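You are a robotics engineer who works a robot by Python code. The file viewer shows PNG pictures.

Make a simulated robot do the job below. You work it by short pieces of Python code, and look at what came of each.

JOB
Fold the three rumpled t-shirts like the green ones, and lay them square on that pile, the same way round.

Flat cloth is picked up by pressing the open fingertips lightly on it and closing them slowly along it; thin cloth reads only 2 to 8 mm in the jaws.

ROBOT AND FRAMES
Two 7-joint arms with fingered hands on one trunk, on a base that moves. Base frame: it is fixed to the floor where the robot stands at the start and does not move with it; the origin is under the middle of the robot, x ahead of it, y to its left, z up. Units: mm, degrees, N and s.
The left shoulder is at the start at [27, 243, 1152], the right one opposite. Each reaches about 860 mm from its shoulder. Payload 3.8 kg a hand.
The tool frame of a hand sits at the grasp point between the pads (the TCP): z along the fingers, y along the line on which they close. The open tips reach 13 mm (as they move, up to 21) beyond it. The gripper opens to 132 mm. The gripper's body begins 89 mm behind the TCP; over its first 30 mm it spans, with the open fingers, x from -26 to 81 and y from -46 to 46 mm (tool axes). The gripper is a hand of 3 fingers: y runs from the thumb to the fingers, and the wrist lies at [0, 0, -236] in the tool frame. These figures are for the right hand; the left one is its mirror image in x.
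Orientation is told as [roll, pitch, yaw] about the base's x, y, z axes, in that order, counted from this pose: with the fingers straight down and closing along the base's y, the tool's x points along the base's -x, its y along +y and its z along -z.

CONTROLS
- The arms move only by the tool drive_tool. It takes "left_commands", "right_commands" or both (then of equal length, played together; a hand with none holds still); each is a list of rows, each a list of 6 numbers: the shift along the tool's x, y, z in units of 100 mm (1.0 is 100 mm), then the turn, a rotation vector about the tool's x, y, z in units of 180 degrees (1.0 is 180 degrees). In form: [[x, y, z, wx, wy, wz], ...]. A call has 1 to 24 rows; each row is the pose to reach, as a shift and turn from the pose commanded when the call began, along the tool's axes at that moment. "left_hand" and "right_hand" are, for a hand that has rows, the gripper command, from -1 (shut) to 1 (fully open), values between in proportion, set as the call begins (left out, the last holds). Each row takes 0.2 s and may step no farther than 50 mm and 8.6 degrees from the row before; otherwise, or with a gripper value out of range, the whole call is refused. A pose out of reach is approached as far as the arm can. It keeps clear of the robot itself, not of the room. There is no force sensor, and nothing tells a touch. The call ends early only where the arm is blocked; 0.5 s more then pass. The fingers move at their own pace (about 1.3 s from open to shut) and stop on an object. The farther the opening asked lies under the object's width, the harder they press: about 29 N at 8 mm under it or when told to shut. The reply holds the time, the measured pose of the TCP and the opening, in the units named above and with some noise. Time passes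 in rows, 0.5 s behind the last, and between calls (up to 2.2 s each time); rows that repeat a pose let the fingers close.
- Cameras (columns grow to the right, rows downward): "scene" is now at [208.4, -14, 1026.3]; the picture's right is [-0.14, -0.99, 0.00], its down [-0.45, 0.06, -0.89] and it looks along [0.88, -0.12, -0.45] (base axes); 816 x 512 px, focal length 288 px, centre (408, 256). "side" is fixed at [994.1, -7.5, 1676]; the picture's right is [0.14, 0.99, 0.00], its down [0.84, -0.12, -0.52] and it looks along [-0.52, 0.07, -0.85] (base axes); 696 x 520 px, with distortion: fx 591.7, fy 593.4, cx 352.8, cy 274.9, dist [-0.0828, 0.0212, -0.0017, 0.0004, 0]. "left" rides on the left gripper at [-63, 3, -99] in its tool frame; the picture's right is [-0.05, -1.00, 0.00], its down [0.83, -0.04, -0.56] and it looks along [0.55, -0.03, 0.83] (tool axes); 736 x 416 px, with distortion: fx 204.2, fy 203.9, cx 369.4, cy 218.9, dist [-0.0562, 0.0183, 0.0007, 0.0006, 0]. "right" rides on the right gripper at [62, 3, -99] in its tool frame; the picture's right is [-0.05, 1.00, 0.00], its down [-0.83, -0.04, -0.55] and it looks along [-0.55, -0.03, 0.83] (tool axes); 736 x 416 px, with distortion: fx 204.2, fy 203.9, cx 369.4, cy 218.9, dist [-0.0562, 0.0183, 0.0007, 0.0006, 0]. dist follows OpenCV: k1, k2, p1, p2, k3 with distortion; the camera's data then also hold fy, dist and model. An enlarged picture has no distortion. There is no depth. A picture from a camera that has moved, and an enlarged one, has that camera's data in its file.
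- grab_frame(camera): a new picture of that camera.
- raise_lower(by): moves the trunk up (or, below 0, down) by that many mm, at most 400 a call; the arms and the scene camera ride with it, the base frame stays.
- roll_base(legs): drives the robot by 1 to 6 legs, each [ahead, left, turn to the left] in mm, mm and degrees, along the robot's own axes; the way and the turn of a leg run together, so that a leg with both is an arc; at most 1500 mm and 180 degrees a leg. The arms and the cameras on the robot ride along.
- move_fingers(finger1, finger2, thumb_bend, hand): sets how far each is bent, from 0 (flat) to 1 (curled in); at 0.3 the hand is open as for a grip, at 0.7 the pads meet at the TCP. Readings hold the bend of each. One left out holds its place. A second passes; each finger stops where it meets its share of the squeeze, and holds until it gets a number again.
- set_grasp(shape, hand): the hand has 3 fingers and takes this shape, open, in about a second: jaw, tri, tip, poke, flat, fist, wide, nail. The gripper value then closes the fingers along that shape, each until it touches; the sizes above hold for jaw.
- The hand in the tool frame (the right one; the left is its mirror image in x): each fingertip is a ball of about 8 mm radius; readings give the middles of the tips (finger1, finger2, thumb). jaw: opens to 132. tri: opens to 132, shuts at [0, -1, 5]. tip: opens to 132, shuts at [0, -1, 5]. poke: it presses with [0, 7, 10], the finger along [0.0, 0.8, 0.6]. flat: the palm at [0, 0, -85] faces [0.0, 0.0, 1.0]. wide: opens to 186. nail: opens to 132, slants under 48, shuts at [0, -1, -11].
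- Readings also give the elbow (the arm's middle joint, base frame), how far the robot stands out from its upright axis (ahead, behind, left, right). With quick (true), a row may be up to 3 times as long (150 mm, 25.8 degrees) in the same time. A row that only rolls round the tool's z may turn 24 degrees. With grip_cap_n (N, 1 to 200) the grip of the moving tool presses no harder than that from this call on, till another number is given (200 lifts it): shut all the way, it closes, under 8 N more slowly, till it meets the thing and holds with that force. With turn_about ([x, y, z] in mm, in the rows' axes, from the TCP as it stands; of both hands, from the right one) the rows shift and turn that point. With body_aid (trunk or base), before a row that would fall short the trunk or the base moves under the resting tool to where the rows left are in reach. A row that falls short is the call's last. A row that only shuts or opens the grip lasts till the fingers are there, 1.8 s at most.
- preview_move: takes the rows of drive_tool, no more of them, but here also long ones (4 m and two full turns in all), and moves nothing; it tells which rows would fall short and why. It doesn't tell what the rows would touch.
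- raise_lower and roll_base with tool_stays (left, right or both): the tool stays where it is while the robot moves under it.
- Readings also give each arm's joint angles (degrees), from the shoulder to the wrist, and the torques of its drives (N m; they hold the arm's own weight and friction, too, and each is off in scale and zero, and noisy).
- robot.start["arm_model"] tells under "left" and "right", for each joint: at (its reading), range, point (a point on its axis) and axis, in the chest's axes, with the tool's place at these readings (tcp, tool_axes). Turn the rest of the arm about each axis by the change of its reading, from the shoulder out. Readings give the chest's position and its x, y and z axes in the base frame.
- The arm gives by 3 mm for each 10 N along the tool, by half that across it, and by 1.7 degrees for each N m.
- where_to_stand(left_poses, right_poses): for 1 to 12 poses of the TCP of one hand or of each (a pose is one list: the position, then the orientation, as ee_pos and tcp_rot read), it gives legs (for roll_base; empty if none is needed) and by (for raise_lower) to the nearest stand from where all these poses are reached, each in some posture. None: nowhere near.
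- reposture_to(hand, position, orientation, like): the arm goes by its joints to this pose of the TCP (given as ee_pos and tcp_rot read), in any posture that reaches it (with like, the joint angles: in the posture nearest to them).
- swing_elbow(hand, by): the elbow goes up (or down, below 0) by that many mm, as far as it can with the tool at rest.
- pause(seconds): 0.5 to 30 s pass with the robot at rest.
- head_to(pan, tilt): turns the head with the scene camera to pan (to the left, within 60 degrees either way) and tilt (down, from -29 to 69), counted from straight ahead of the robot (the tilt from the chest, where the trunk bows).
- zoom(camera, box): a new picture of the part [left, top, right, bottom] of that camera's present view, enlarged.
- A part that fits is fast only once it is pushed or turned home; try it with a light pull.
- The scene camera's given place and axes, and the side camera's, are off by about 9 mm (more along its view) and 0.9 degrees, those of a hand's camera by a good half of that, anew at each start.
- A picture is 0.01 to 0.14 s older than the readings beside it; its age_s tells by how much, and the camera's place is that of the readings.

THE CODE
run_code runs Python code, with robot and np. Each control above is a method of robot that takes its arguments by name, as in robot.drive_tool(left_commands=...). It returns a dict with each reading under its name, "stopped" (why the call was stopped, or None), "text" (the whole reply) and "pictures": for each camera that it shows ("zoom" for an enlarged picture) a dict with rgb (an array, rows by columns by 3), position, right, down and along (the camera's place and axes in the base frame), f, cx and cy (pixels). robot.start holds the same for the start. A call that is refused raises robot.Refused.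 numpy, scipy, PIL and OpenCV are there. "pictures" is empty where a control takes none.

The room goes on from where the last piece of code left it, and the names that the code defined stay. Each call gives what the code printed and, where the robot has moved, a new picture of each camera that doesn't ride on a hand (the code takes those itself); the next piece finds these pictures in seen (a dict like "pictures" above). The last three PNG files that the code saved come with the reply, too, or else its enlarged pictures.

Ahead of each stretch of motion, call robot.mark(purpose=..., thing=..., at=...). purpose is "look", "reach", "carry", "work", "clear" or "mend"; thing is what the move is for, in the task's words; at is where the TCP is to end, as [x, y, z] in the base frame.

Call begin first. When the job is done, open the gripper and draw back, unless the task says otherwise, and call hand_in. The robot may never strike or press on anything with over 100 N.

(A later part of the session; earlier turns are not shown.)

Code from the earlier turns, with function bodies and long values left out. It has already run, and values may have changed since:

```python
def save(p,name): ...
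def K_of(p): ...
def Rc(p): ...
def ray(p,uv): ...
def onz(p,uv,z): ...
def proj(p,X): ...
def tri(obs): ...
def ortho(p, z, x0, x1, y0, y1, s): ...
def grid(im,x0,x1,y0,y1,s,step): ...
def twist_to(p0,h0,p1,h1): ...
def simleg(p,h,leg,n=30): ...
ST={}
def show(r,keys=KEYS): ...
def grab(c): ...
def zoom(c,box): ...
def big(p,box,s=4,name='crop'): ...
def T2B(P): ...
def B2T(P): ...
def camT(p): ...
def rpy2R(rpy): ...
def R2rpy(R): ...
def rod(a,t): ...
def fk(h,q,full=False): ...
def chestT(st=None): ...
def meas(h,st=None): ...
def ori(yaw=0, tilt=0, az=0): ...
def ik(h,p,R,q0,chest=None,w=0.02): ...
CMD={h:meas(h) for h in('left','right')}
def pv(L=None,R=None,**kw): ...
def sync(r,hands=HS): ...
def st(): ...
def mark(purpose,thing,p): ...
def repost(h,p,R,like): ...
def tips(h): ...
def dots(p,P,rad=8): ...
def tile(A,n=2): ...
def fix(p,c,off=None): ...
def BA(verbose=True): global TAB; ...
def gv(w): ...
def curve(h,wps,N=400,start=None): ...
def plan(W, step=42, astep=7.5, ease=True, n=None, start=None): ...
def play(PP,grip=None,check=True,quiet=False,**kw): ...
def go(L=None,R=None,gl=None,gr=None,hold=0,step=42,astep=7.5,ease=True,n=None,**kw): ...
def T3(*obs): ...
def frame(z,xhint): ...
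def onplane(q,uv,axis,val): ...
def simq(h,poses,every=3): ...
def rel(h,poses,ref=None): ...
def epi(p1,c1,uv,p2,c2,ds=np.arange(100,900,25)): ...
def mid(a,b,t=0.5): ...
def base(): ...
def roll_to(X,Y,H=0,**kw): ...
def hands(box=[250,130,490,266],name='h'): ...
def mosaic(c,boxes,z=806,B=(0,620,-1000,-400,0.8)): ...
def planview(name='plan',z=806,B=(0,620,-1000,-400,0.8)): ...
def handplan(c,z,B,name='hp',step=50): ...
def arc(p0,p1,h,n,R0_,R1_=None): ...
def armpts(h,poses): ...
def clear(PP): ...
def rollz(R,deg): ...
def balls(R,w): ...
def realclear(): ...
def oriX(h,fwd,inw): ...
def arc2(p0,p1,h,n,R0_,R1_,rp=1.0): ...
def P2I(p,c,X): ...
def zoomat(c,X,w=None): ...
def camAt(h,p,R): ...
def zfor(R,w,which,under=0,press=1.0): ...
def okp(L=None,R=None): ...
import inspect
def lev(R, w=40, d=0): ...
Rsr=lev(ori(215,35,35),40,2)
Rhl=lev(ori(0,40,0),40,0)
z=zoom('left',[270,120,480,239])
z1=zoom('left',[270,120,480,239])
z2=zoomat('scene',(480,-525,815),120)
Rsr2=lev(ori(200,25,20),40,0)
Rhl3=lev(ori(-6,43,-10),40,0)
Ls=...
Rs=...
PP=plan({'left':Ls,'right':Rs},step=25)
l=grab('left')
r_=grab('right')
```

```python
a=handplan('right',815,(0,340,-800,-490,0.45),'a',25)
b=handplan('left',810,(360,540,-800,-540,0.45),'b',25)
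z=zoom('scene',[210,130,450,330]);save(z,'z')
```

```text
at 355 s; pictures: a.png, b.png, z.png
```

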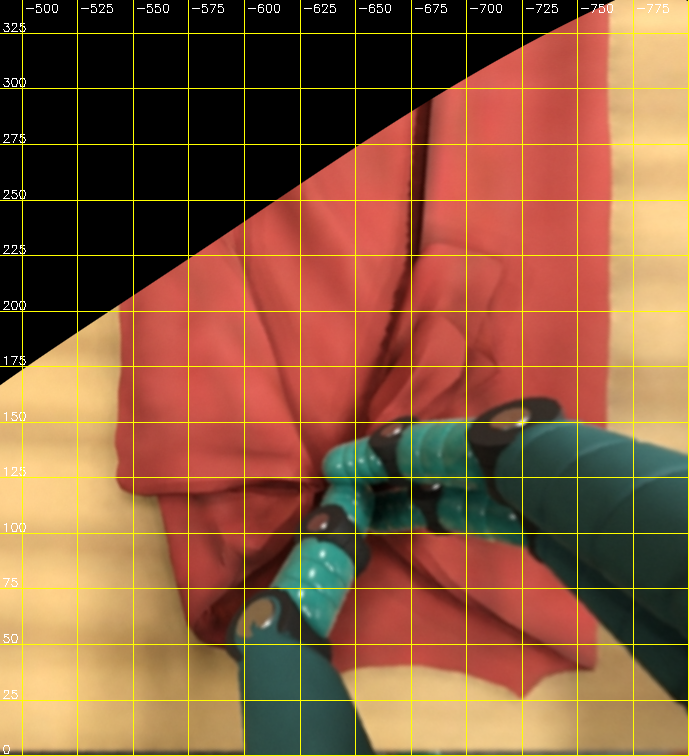

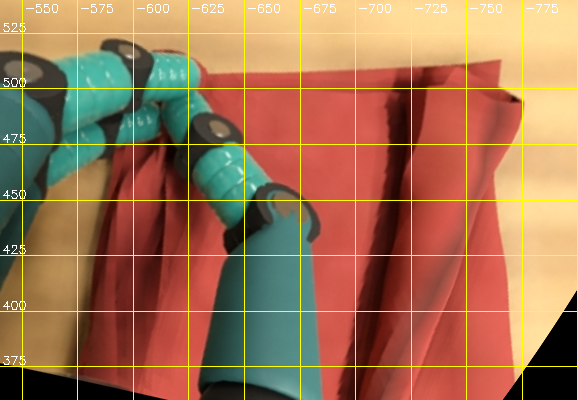

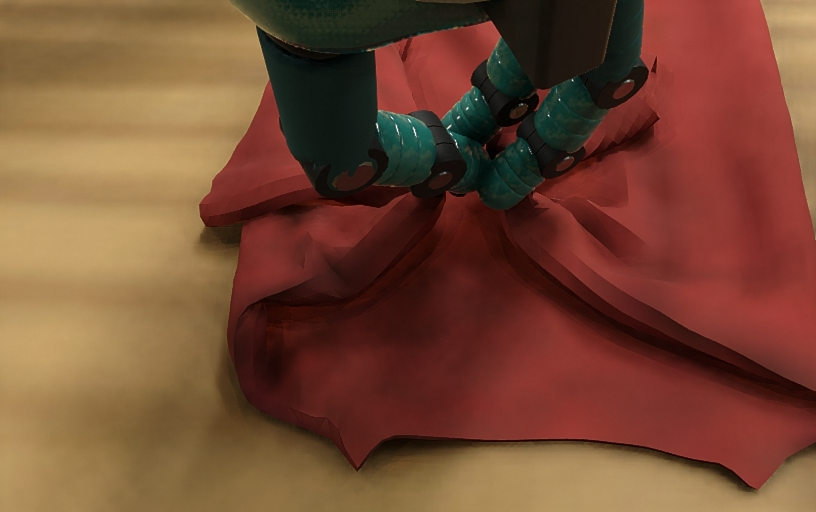

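```python
go(L=[((486,-624,838),Rhl3),((486,-626,833),Rhl3)],R=[((115,-672,852),Rsr2),((118,-692,846),Rsr2)],step=16)
a=handplan('right',815,(0,340,-800,-490,0.45),'a',25)
b=handplan('left',810,(360,540,-800,-540,0.45),'b',25)
z=zoom('scene',[210,130,510,330]);save(z,'z')
```

```text
left [ 484.9 -625.7  834.7] err [-1.1  0.3  1.7] z [ 0.7 -0.1 -0.7] w 0.0 q [  85.   23.  -75.   44. -128.   40.  -58.]
right [ 118.3 -688.9  846.9] err [0.3 3.1 0.9] z [ 0.4  0.1 -0.9] w 0.1 q [ 101.   37.  -99.  124. -129.   69.   -4.]
t 356.0 base [-270.2 -690.6] 0.0 chest [-272.7 -690.2 1164.3] stopped None
at 356 s; pictures: scene, side, a.png, b.png, z.png
```

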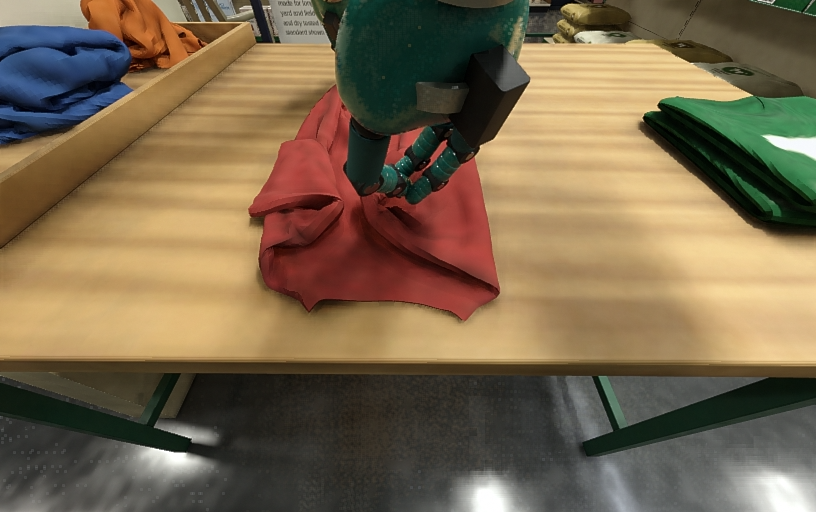

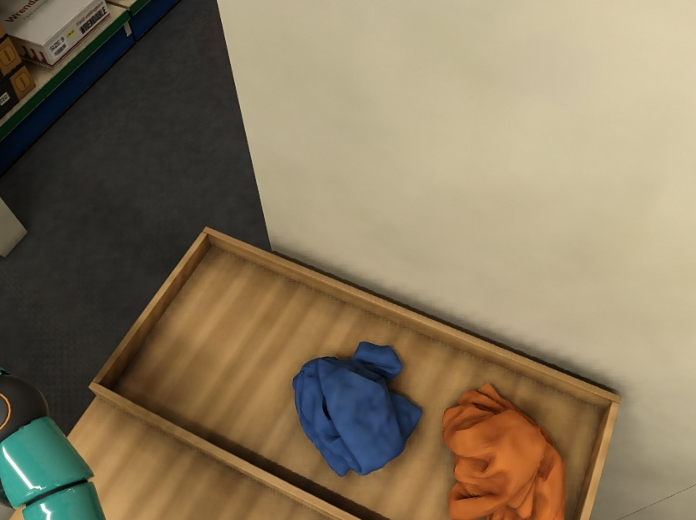

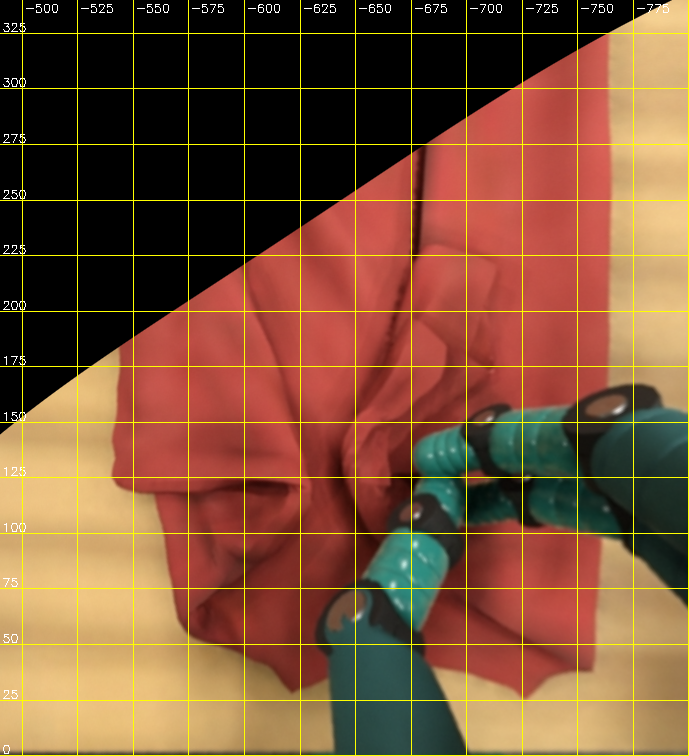

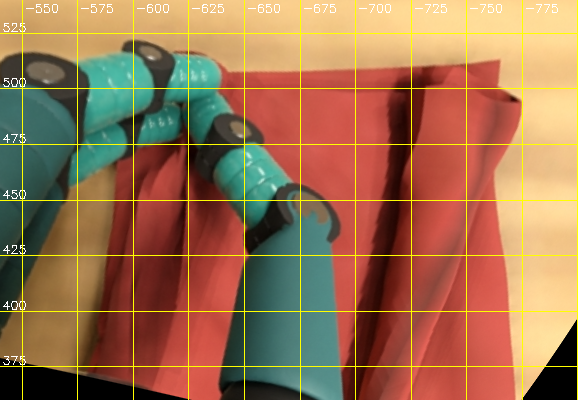

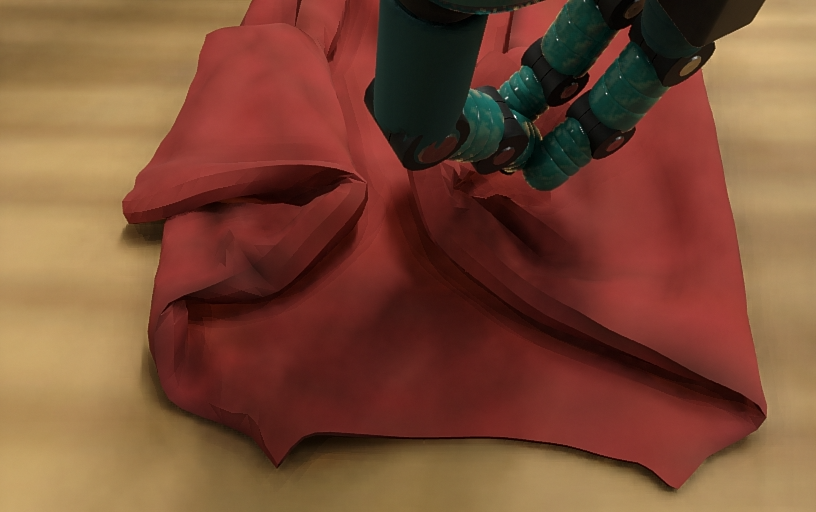

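```python
pl,Rl=CMD['left'];pr,Rr=CMD['right']
mark('clear','red t-shirt',pl+[-15,0,55])
go(L=[(pl+[0,0,1],Rl)],R=[(pr+[0,-5,12],Rr)],gl=42,gr=42,n=1,hold=2,quiet=True)
go(L=[(pl+[-2,0,25],Rl),(pl+[-22,0,58],Rl)],R=[(pr+[8,-20,40],Rr),(pr+[30,-70,65],Rr)],step=30)
l=grab('left');save(l,'l')
planview(B=(-20,560,-1000,-400,0.8))
```

```text
left [ 464.4 -625.5  891.8] err [0.4 0.5 0.8] z [ 0.7 -0.1 -0.7] w 41.5 q [  88.   32.  -74.   62. -130.   50.  -51.]
right [ 148.2 -760.2  909.9] err [ 0.2  1.8 -1.1] z [ 0.4  0.1 -0.9] w 41.7 q [ 108.   55.  -98.  130. -119.   63.  -16.]
t 358.8 base [-270.2 -690.6] 0.0 chest [-272.4 -690.1 1163.9] stopped None
at 359 s; pictures: scene, side, l.png, plan.png
```

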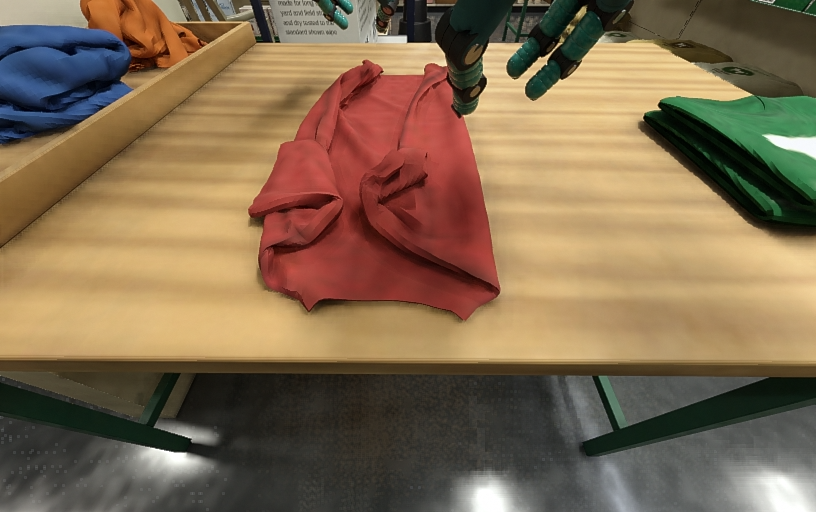

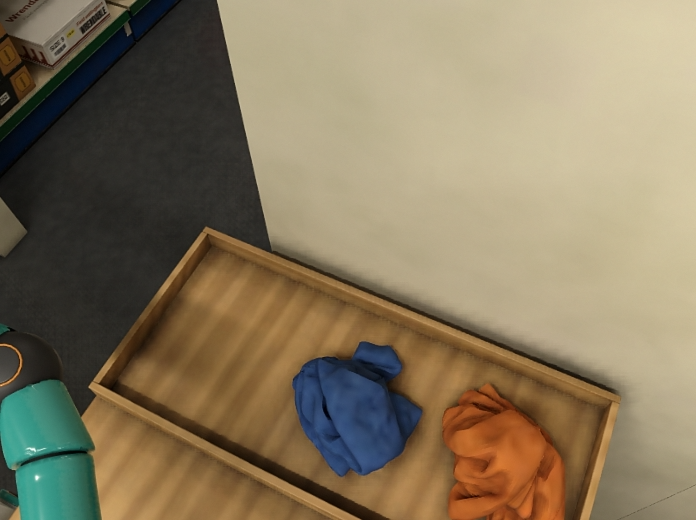

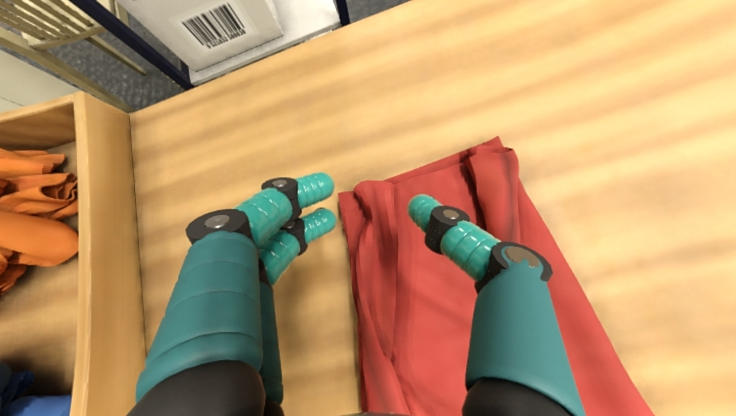

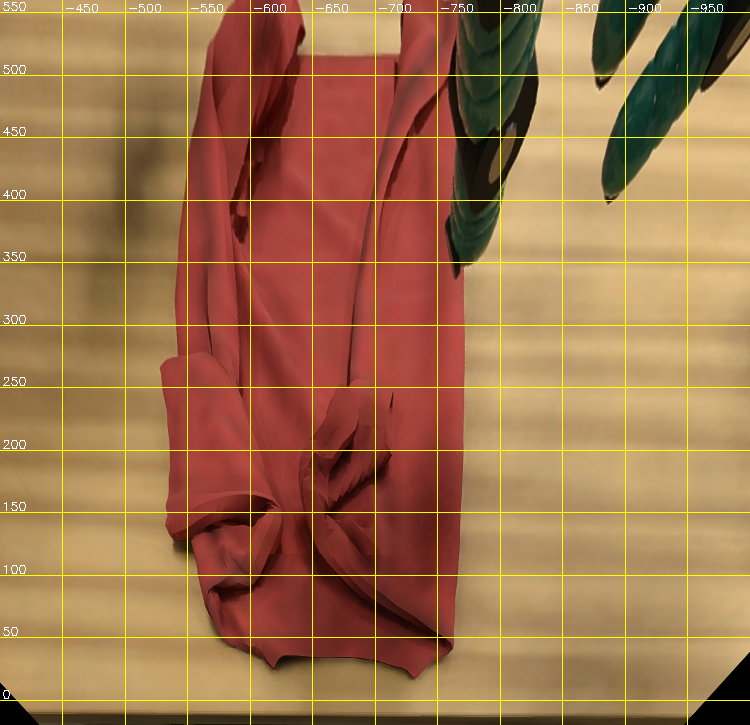

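```python
Rc=ori(0,22,-90);print(balls(Rc,36).round(1))
mark('reach','left cuff of the red t-shirt',(180,-543,824))
go(L=[((330,-565,895),mid(CMD['left'][1],Rc,.55)),((215,-530,875),Rc),((182,-525,858),Rc)],gl=38)
handplan('left',815,(60,340,-680,-460,0.4),'a',20)
l=grab('left');save(l,'l')
z=zoom('scene',[200,110,400,260]);save(z,'z')
```

```text
[[-12.   22.2 -14.4]
 [ 12.   22.2 -14.4]
 [ -0.  -26.5   6.4]]
left [ 181.4 -522.5  859.5] err [-0.6  2.5  1.5] z [ 0.  -0.4 -0.9] w 38.1 q [ 69.  67. -62. 106. -86.  66. -40.]
right [ 147.8 -760.4  911.9] err [-0.2  1.6  0.9] z [ 0.4  0.1 -0.9] w 41.7 q [ 108.   55.  -98.  130. -119.   63.  -16.]
t 361.2 base [-270.1 -690.7] 0.0 chest [-272.  -690.2 1163.6] stopped None
Traceback (most recent call last):
  File "code136", line 4, in <module>
    handplan('left',815,(60,340,-680,-460,0.4),'a',20)
    ~~~~~~~~^^^^^^^^^^^^^^^^^^^^^^^^^^^^^^^^^^^^^^^^^^
  File "code58", line 3, in handplan
    im=grid(ortho(fix(grab(c),c),z,*B),*B,step)
                  ~~~^^^^^^^^^^^
  File "code17", line 5, in fix
    q=camT(p);R=Rc(q);q['position']=q['position']+R@o[:3];R2=R@Rot.from_rotvec(np.radians(o[3:])).as_matrix()
                ~~^^^
TypeError: 'numpy.ndarray' object is not callable
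at 361 s; pictures: scene, side
```

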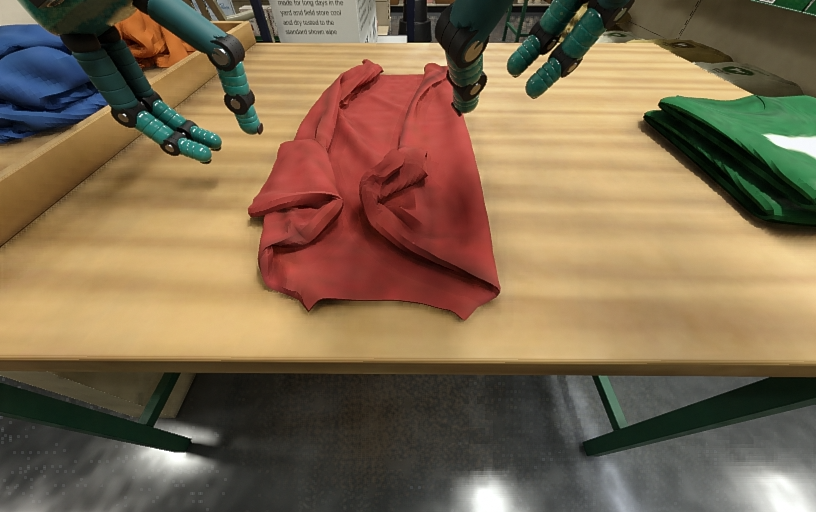

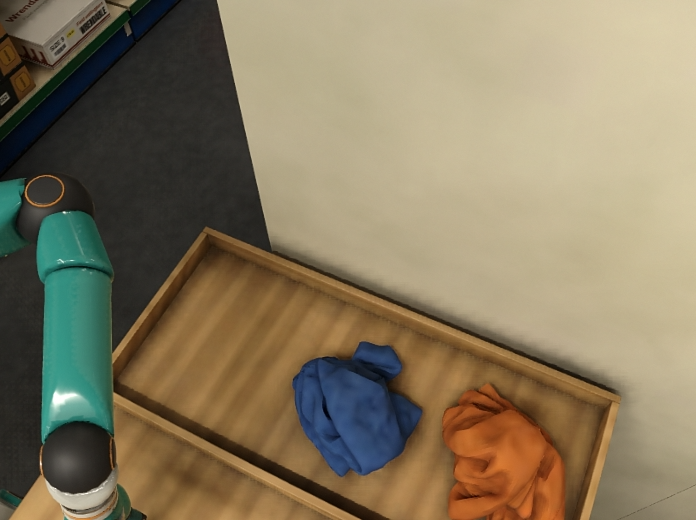

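```python
RCUF=Rc.copy()
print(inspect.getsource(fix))
def Rc(q): return np.array([q['right'],q['down'],q['along']],float).T
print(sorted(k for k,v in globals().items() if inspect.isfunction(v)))
handplan('left',815,(60,340,-680,-460,0.4),'a',20)
l=grab('left');save(l,'l')
z=zoom('scene',[200,110,400,260]);save(z,'z')
```

```text
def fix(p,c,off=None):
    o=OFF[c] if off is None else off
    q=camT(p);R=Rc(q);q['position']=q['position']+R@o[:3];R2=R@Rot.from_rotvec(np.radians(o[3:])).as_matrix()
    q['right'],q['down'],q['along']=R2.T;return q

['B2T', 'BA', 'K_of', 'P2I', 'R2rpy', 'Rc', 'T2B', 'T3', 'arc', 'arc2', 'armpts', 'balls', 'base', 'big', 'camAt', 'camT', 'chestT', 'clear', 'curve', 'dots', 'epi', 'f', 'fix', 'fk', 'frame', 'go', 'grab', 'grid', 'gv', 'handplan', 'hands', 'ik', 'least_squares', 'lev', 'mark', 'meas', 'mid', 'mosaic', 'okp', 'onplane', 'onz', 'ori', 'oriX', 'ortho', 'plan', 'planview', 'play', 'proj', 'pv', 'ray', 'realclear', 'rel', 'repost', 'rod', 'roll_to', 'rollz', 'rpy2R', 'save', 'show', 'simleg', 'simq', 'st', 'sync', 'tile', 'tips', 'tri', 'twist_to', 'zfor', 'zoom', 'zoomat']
at 361 s; pictures: a.png, l.png, z.png
```

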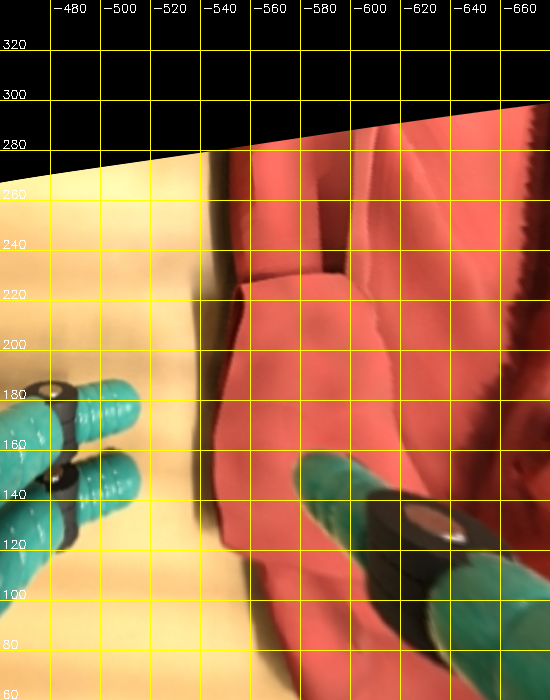

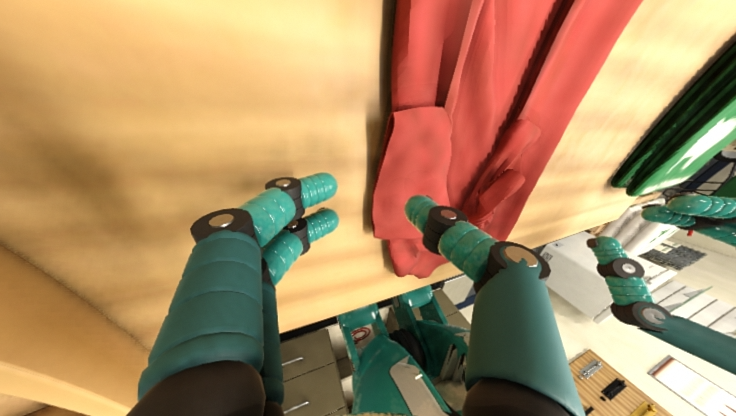

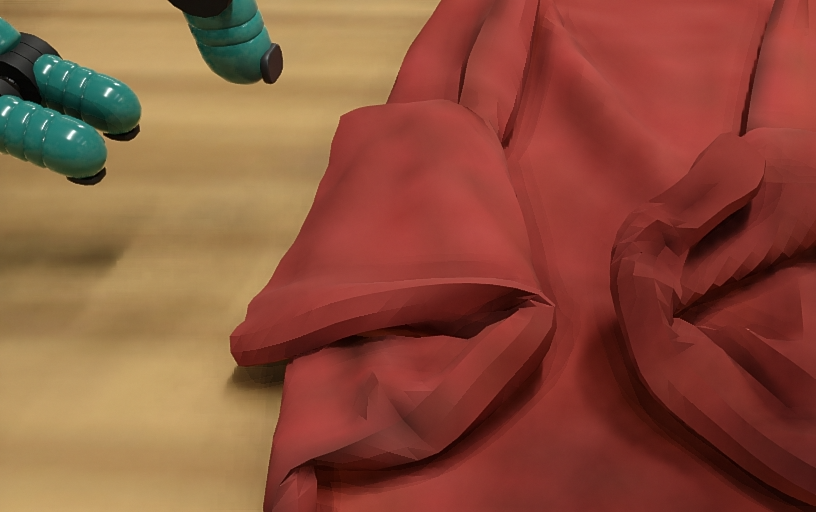

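```python
print(T3((z,'scene',(232,345)),(l,'left',(375,236))))
print(T3((z,'scene',(342,115)),(l,'left',(393,112))))
print(T3((z,'scene',(553,303)),(l,'left',(449,222))))
z1=zoom('left',[310,80,490,300]);save(z1,'z1')
```

```text
(array([ 123.6, -546.6,  817.9]), [10.6, 2.9])
(array([ 226.9, -548.1,  828.1]), [3.4, 1.9])
(array([ 129.1, -629.6,  824.6]), [8.0, 2.2])
at 361 s; pictures: z1.png
```

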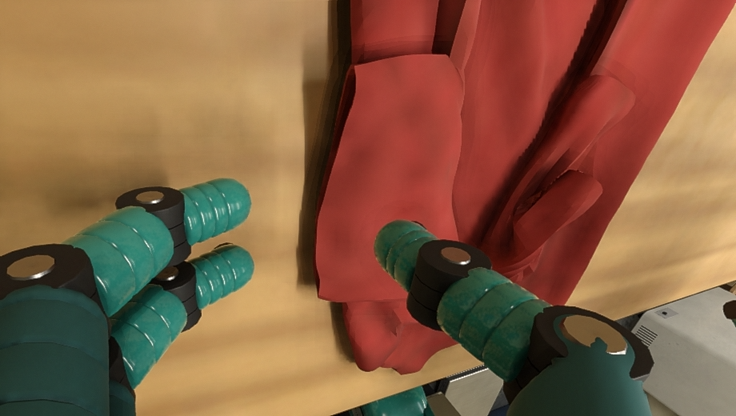

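```python
RCUF=ori(0,26,-90);print(balls(RCUF,38).round(1),balls(RCUF,0).round(1))
go(L=[((166,-540,838),RCUF),((160,-553,827.5),RCUF)],step=20,quiet=True)
go(L=[((160,-563,824),RCUF)],gl=0,n=2,hold=4,grip_cap_n=7,quiet=True)
z0=zoom('scene',[200,110,400,260]);save(z0,'z0')
mark('work','left sleeve of the red t-shirt',(160,-745,845))
go(L=[((160,-572,856),RCUF)],gl=0,n=3,grip_cap_n=12)
z=zoom('scene',[200,110,400,260]);save(z,'z')
z1=zoom('left',[270,120,480,239]);save(z1,'z1')
```

```text
[[-12.   22.1 -16.3]
 [ 12.   22.1 -16.3]
 [ -0.  -26.9   8.7]] [[-12.    5.   -8. ]
 [ 12.    5.   -8. ]
 [  0.   -9.8   0.4]]
left [ 158.9 -572.   857.4] err [-1.1 -0.   1.4] z [ 0.  -0.4 -0.9] w 0.0 q [ 68.  63. -62. 111. -89.  62. -33.]
right [ 147.6 -760.3  911.8] err [-0.4  1.7  0.8] z [ 0.4  0.1 -0.9] w 41.7 q [ 108.   55.  -98.  130. -119.   63.  -16.]
t 365.2 base [-270.3 -690.6] 0.0 chest [-272.1 -690.2 1163.6] stopped None
at 365 s; pictures: scene, side, z0.png, z.png, z1.png
```

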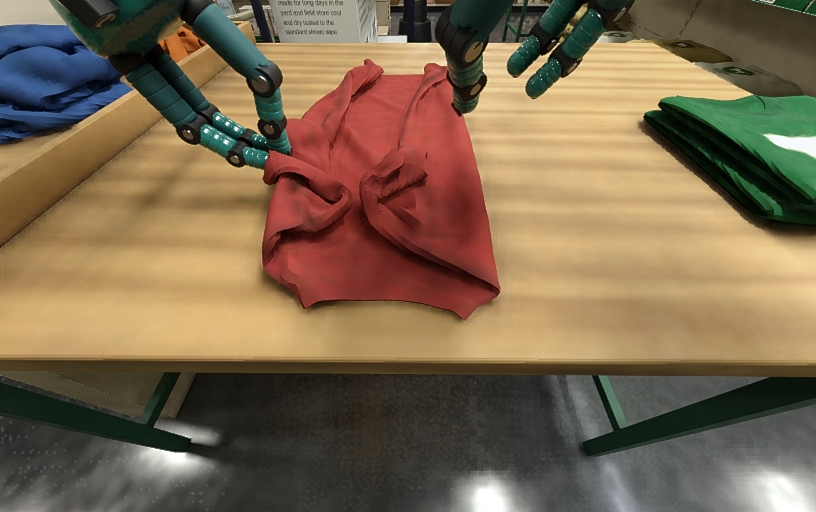

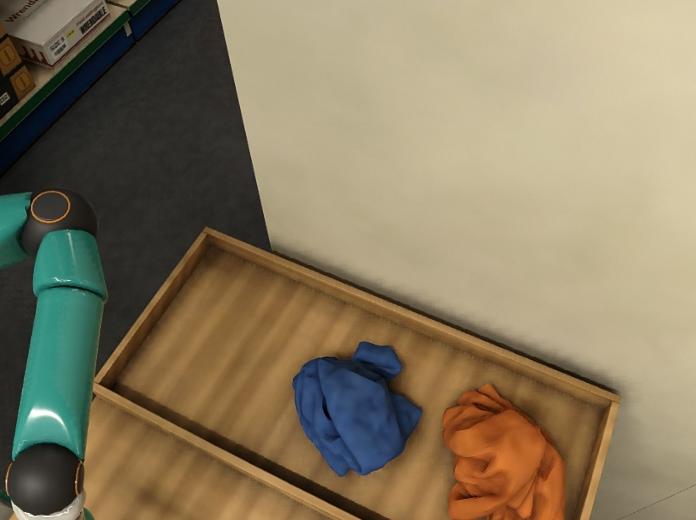

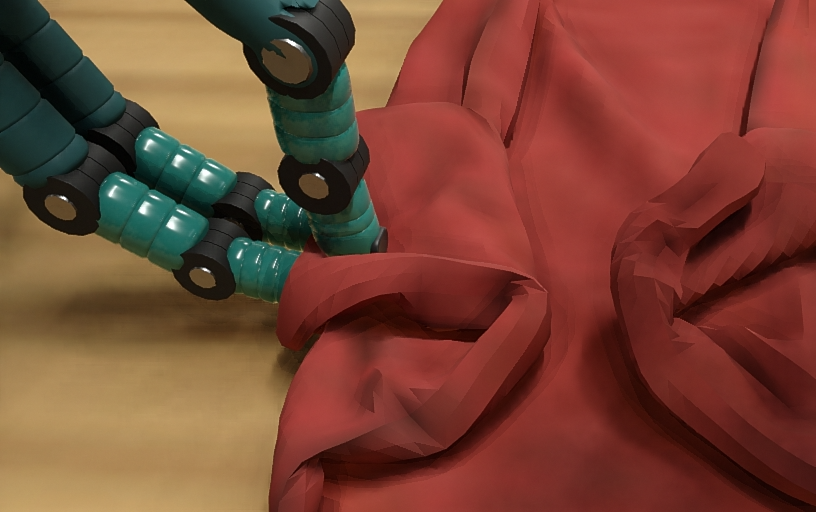

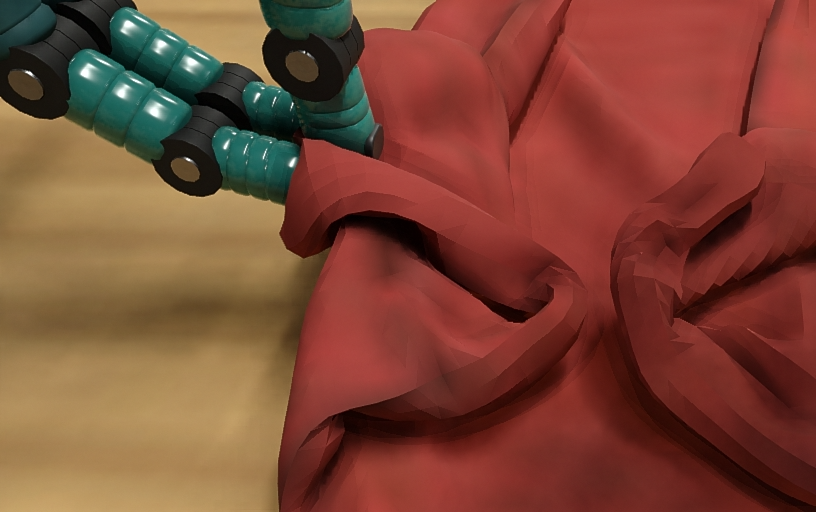

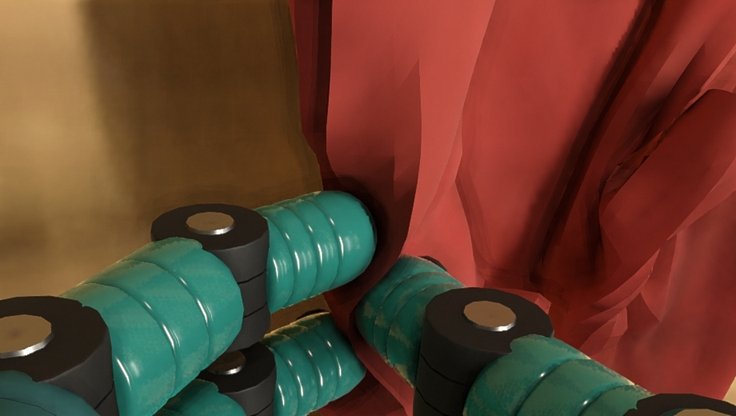

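```python
mark('work','left side of the red t-shirt',(160,-606,836))
Ra=ori(0,15,-90)
go(L=[((160,-600,872),mid(RCUF,Ra,.4)),((160,-632,868),mid(RCUF,Ra,.8)),((160,-622,850),Ra),((160,-608,838),Ra)],step=20)
z=zoom('scene',[200,110,440,330]);save(z,'z')
handplan('left',815,(40,320,-720,-500,0.4),'a',20)
```

```text
left [ 158.9 -607.5  836.4] err [-1.1  0.5 -1.6] z [ 0.  -0.3 -1. ] w 0.0 q [ 75.  53. -68. 108. -99.  71. -21.]
right [ 147.6 -760.3  911.9] err [-0.4  1.7  0.9] z [ 0.4  0.1 -0.9] w 41.7 q [ 108.   55.  -98.  130. -119.   63.  -16.]
t 367.1 base [-270.2 -690.6] 0.0 chest [-272.2 -690.1 1163.6] stopped None
at 367 s; pictures: scene, side, z.png, a.png
```

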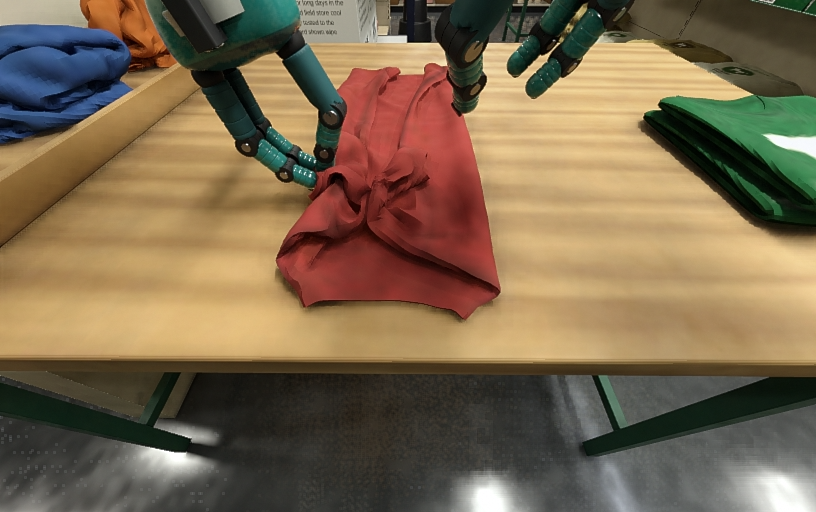

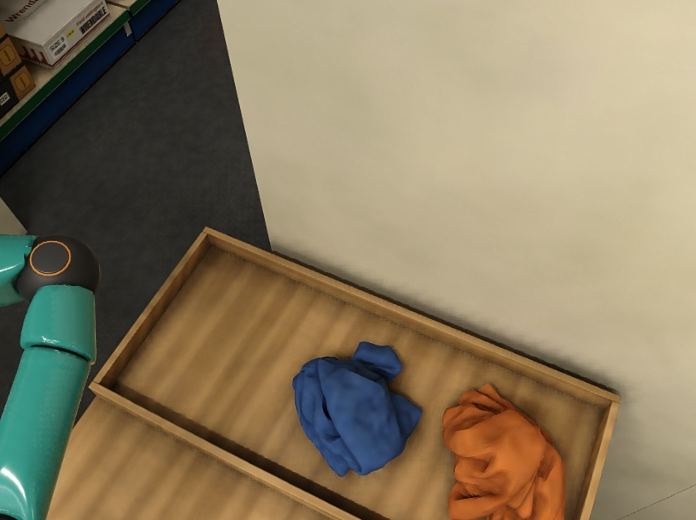

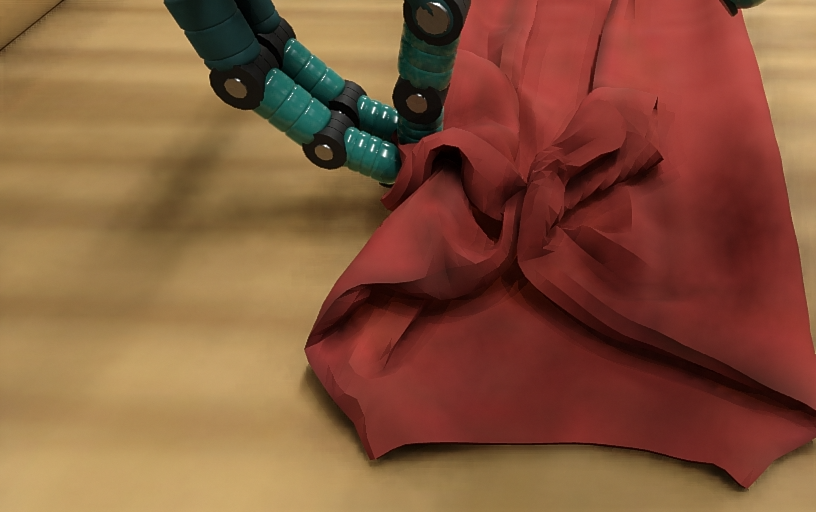

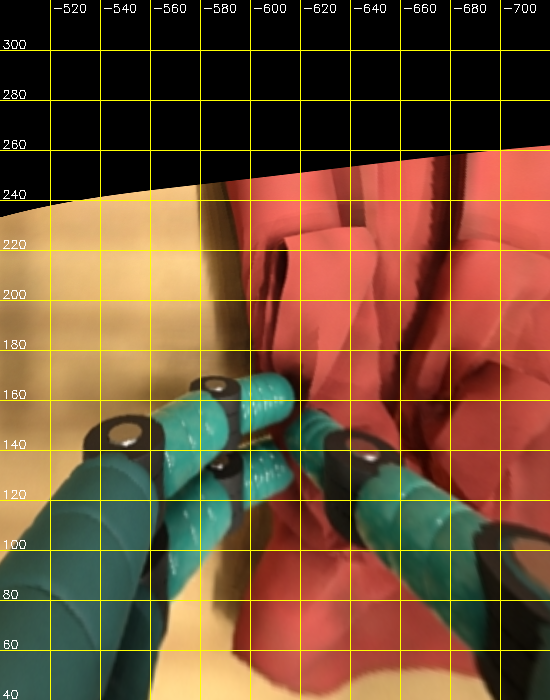

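```python
go(L=[((160,-593,832),Ra)],n=2,quiet=True)
mark('clear','red t-shirt',(170,-570,890))
go(L=[((160,-588,832),Ra)],gl=36,n=1,hold=2,quiet=True)
go(L=[((160,-575,850),Ra),((175,-560,895),Ra)],step=28)
z=zoom('scene',[240,40,540,330]);save(z,'z')
planview(B=(-20,560,-1000,-400,0.8))
l=grab('left');r_=grab('right')
save({'rgb':np.vstack([l['rgb'],r_['rgb']])},'lr')
```

```text
left [ 174.5 -561.9  894.5] err [-0.5 -1.9 -0.5] z [ 0.  -0.3 -1. ] w 36.1 q [ 79.  61. -65. 109. -90.  74. -27.]
right [ 147.7 -760.4  911.7] err [-0.3  1.6  0.7] z [ 0.4  0.1 -0.9] w 41.7 q [ 108.   55.  -98.  130. -119.   63.  -16.]
t 370.0 base [-270.1 -690.7] 0.0 chest [-271.1 -691.1 1163.8] stopped None
at 370 s; pictures: scene, side, z.png, plan.png, lr.png
```

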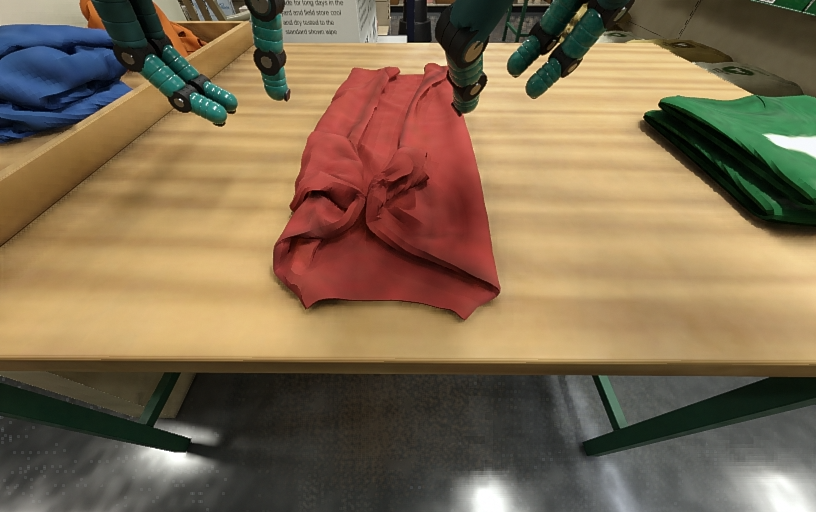

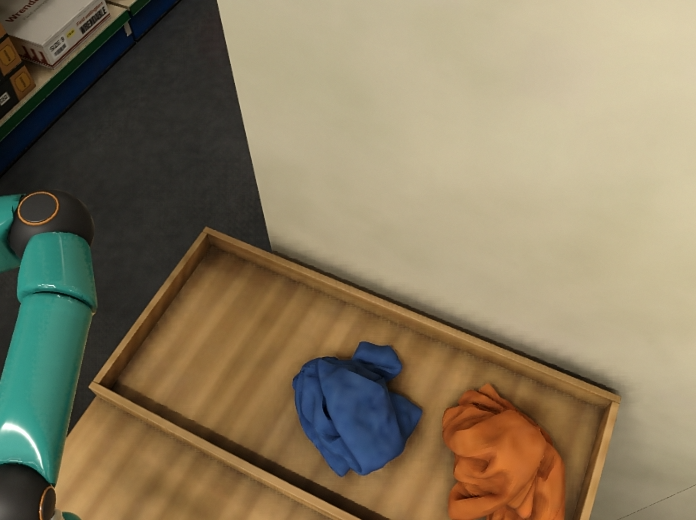

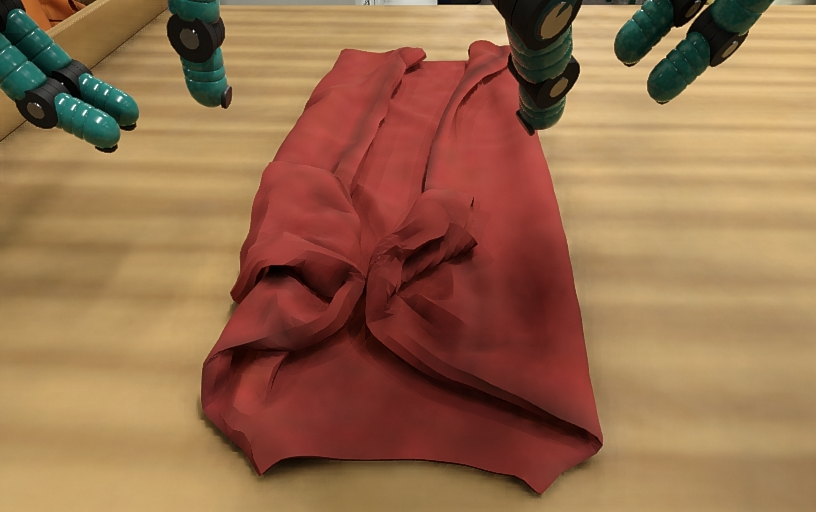

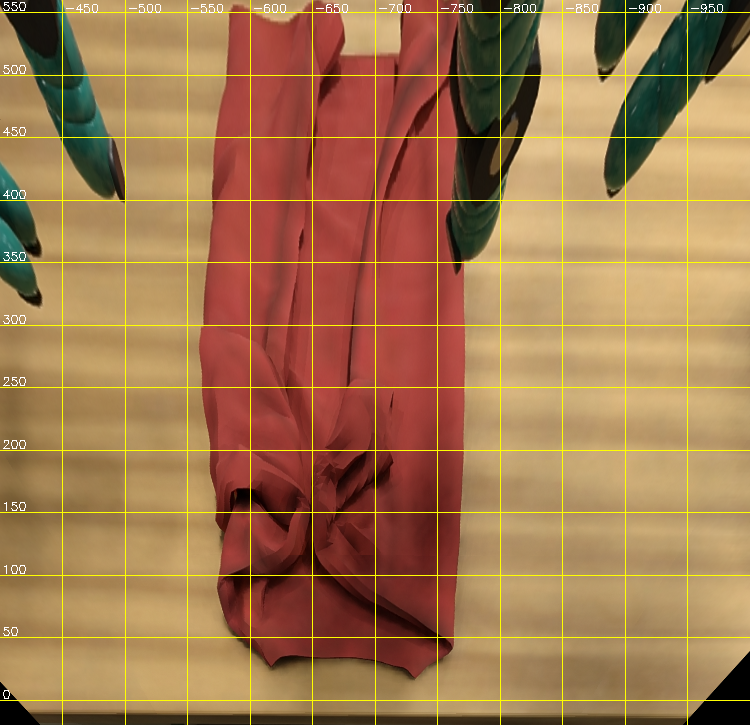

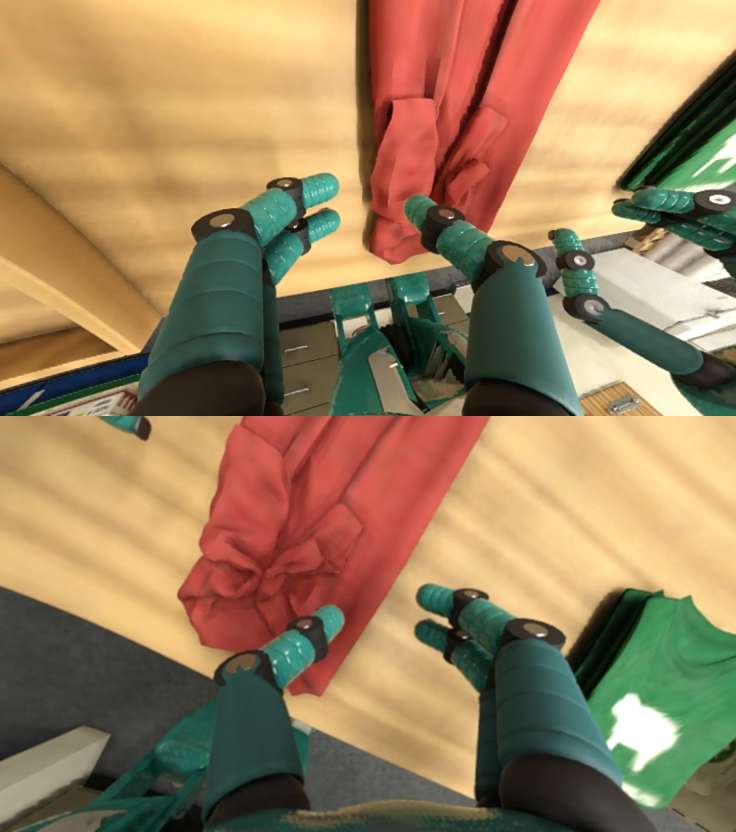

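```python
print({k:ST[k] for k in ST if 'stand' in k or 'chest' in k})
def maxX(h,Y,R,z=815):
    lo,hi=300,440
    for _ in range(6):
        m=(lo+hi)/2
        P=[(np.array([250,Y,880.]),R),(np.array([m,Y,z]),R)]
        if okp(**{h[0].upper():P}): lo=m
        else: hi=m
    return lo-base()[0]
for fwd,inw in((0,9),(3,9),(0,16),(6,9)):
    print(fwd,inw,maxX('left',-622,oriX('left',fwd,inw)),maxX('right',-738,oriX('right',fwd,inw)))
```

```text
{'stands out': [536.0, 280.0, 509.0, 450.0], 'chest position': [776.6, -788.3, 1163.8], 'chest axes': [[0.5389, 0.8105, -0.2294], [-0.8327, 0.5537, 0.0], [0.1271, 0.191, 0.9733]]}
0 9 640.1156556913566 633.5531556913566
3 9 651.0531556913566 646.6781556913566
0 16 644.4906556913566 640.1156556913566
6 9 666.3656556913566 659.8031556913566
at 370 s; pictures: scene, side
```

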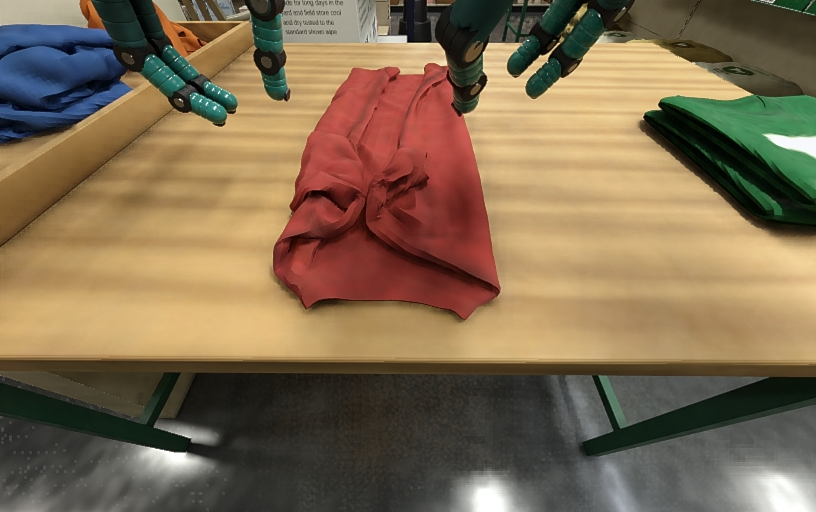

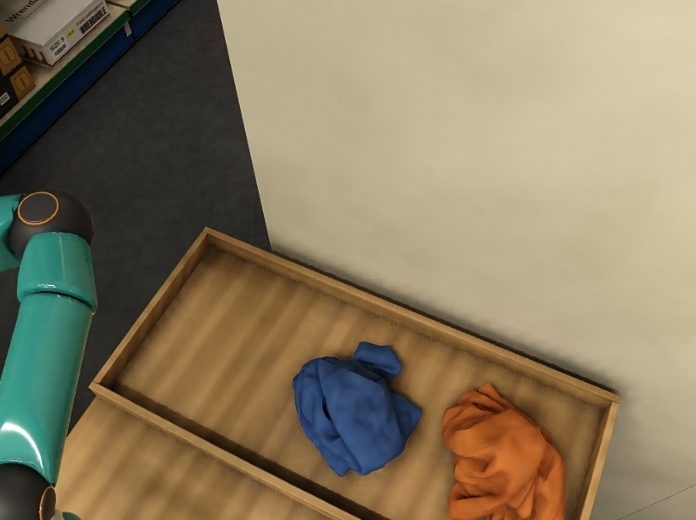

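```python
mark('reach','hem of the red t-shirt',(492,-608,816))
roll_to(-153,-678,0)
RXl=oriX('left',3,11);RXr=oriX('right',3,11)
pl,Rl=CMD['left'];pr,Rr=CMD['right']
Ls=[((370,-570,895),mid(Rl,RXl,.6)),((440,-598,880),RXl),((474,-606,862),RXl)]
Rs=[((360,-765,905),mid(Rr,RXr,.6)),((440,-752,882),RXr),((474,-746,862),RXr)]
PP=plan({'left':Ls,'right':Rs},astep=8.2);clear(PP)
play(PP,{'left':38,'right':38})
a=handplan('left',812,(400,560,-700,-540,0.3),None,20)
b=handplan('right',812,(400,560,-820,-660,0.3),None,20)
save({'rgb':np.hstack([a,b])},'a')
l=grab('left');r_=grab('right')
save({'rgb':np.vstack([l['rgb'],r_['rgb']])},'lr')
```

```text
[]
left [ 286.2 -547.9  894.4] err [0. 0. 0.] z [ 0.  -0.3 -1. ] w 36.1 q [ 79.  61. -65. 109. -90.  74. -27.]
right [ 261.3 -747.3  912.5] err [0. 0. 0.] z [ 0.4  0.1 -0.9] w 41.7 q [ 108.   55.  -98.  130. -119.   63.  -16.]
t 371.8 base [-162.1 -673.8] -0.1 chest [-159.3 -677.9 1161.9] stopped None
arm axis distance [203, 205, 206, 206, 206, 205, 203, 201, 198, 195, 192, 187, 181, 175, 167, 158, 146, 140]
left [ 475.3 -606.2  862.9] err [ 1.3 -0.2  0.9] z [ 0.1 -0.2 -1. ] w 37.7 q [ 91.  28. -68.  45. -92.  77.  33.]
right [ 475.1 -746.2  860.2] err [ 1.1 -0.2 -1.8] z [ 0.1  0.2 -1. ] w 39.8 q [ 96.  29. -84.  45. -77.  70.  33.]
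t 376.1 base [-162.  -673.8] -0.1 chest [-157.7 -677.1 1162.6] stopped None
at 376 s; pictures: scene, side, a.png, lr.png
```

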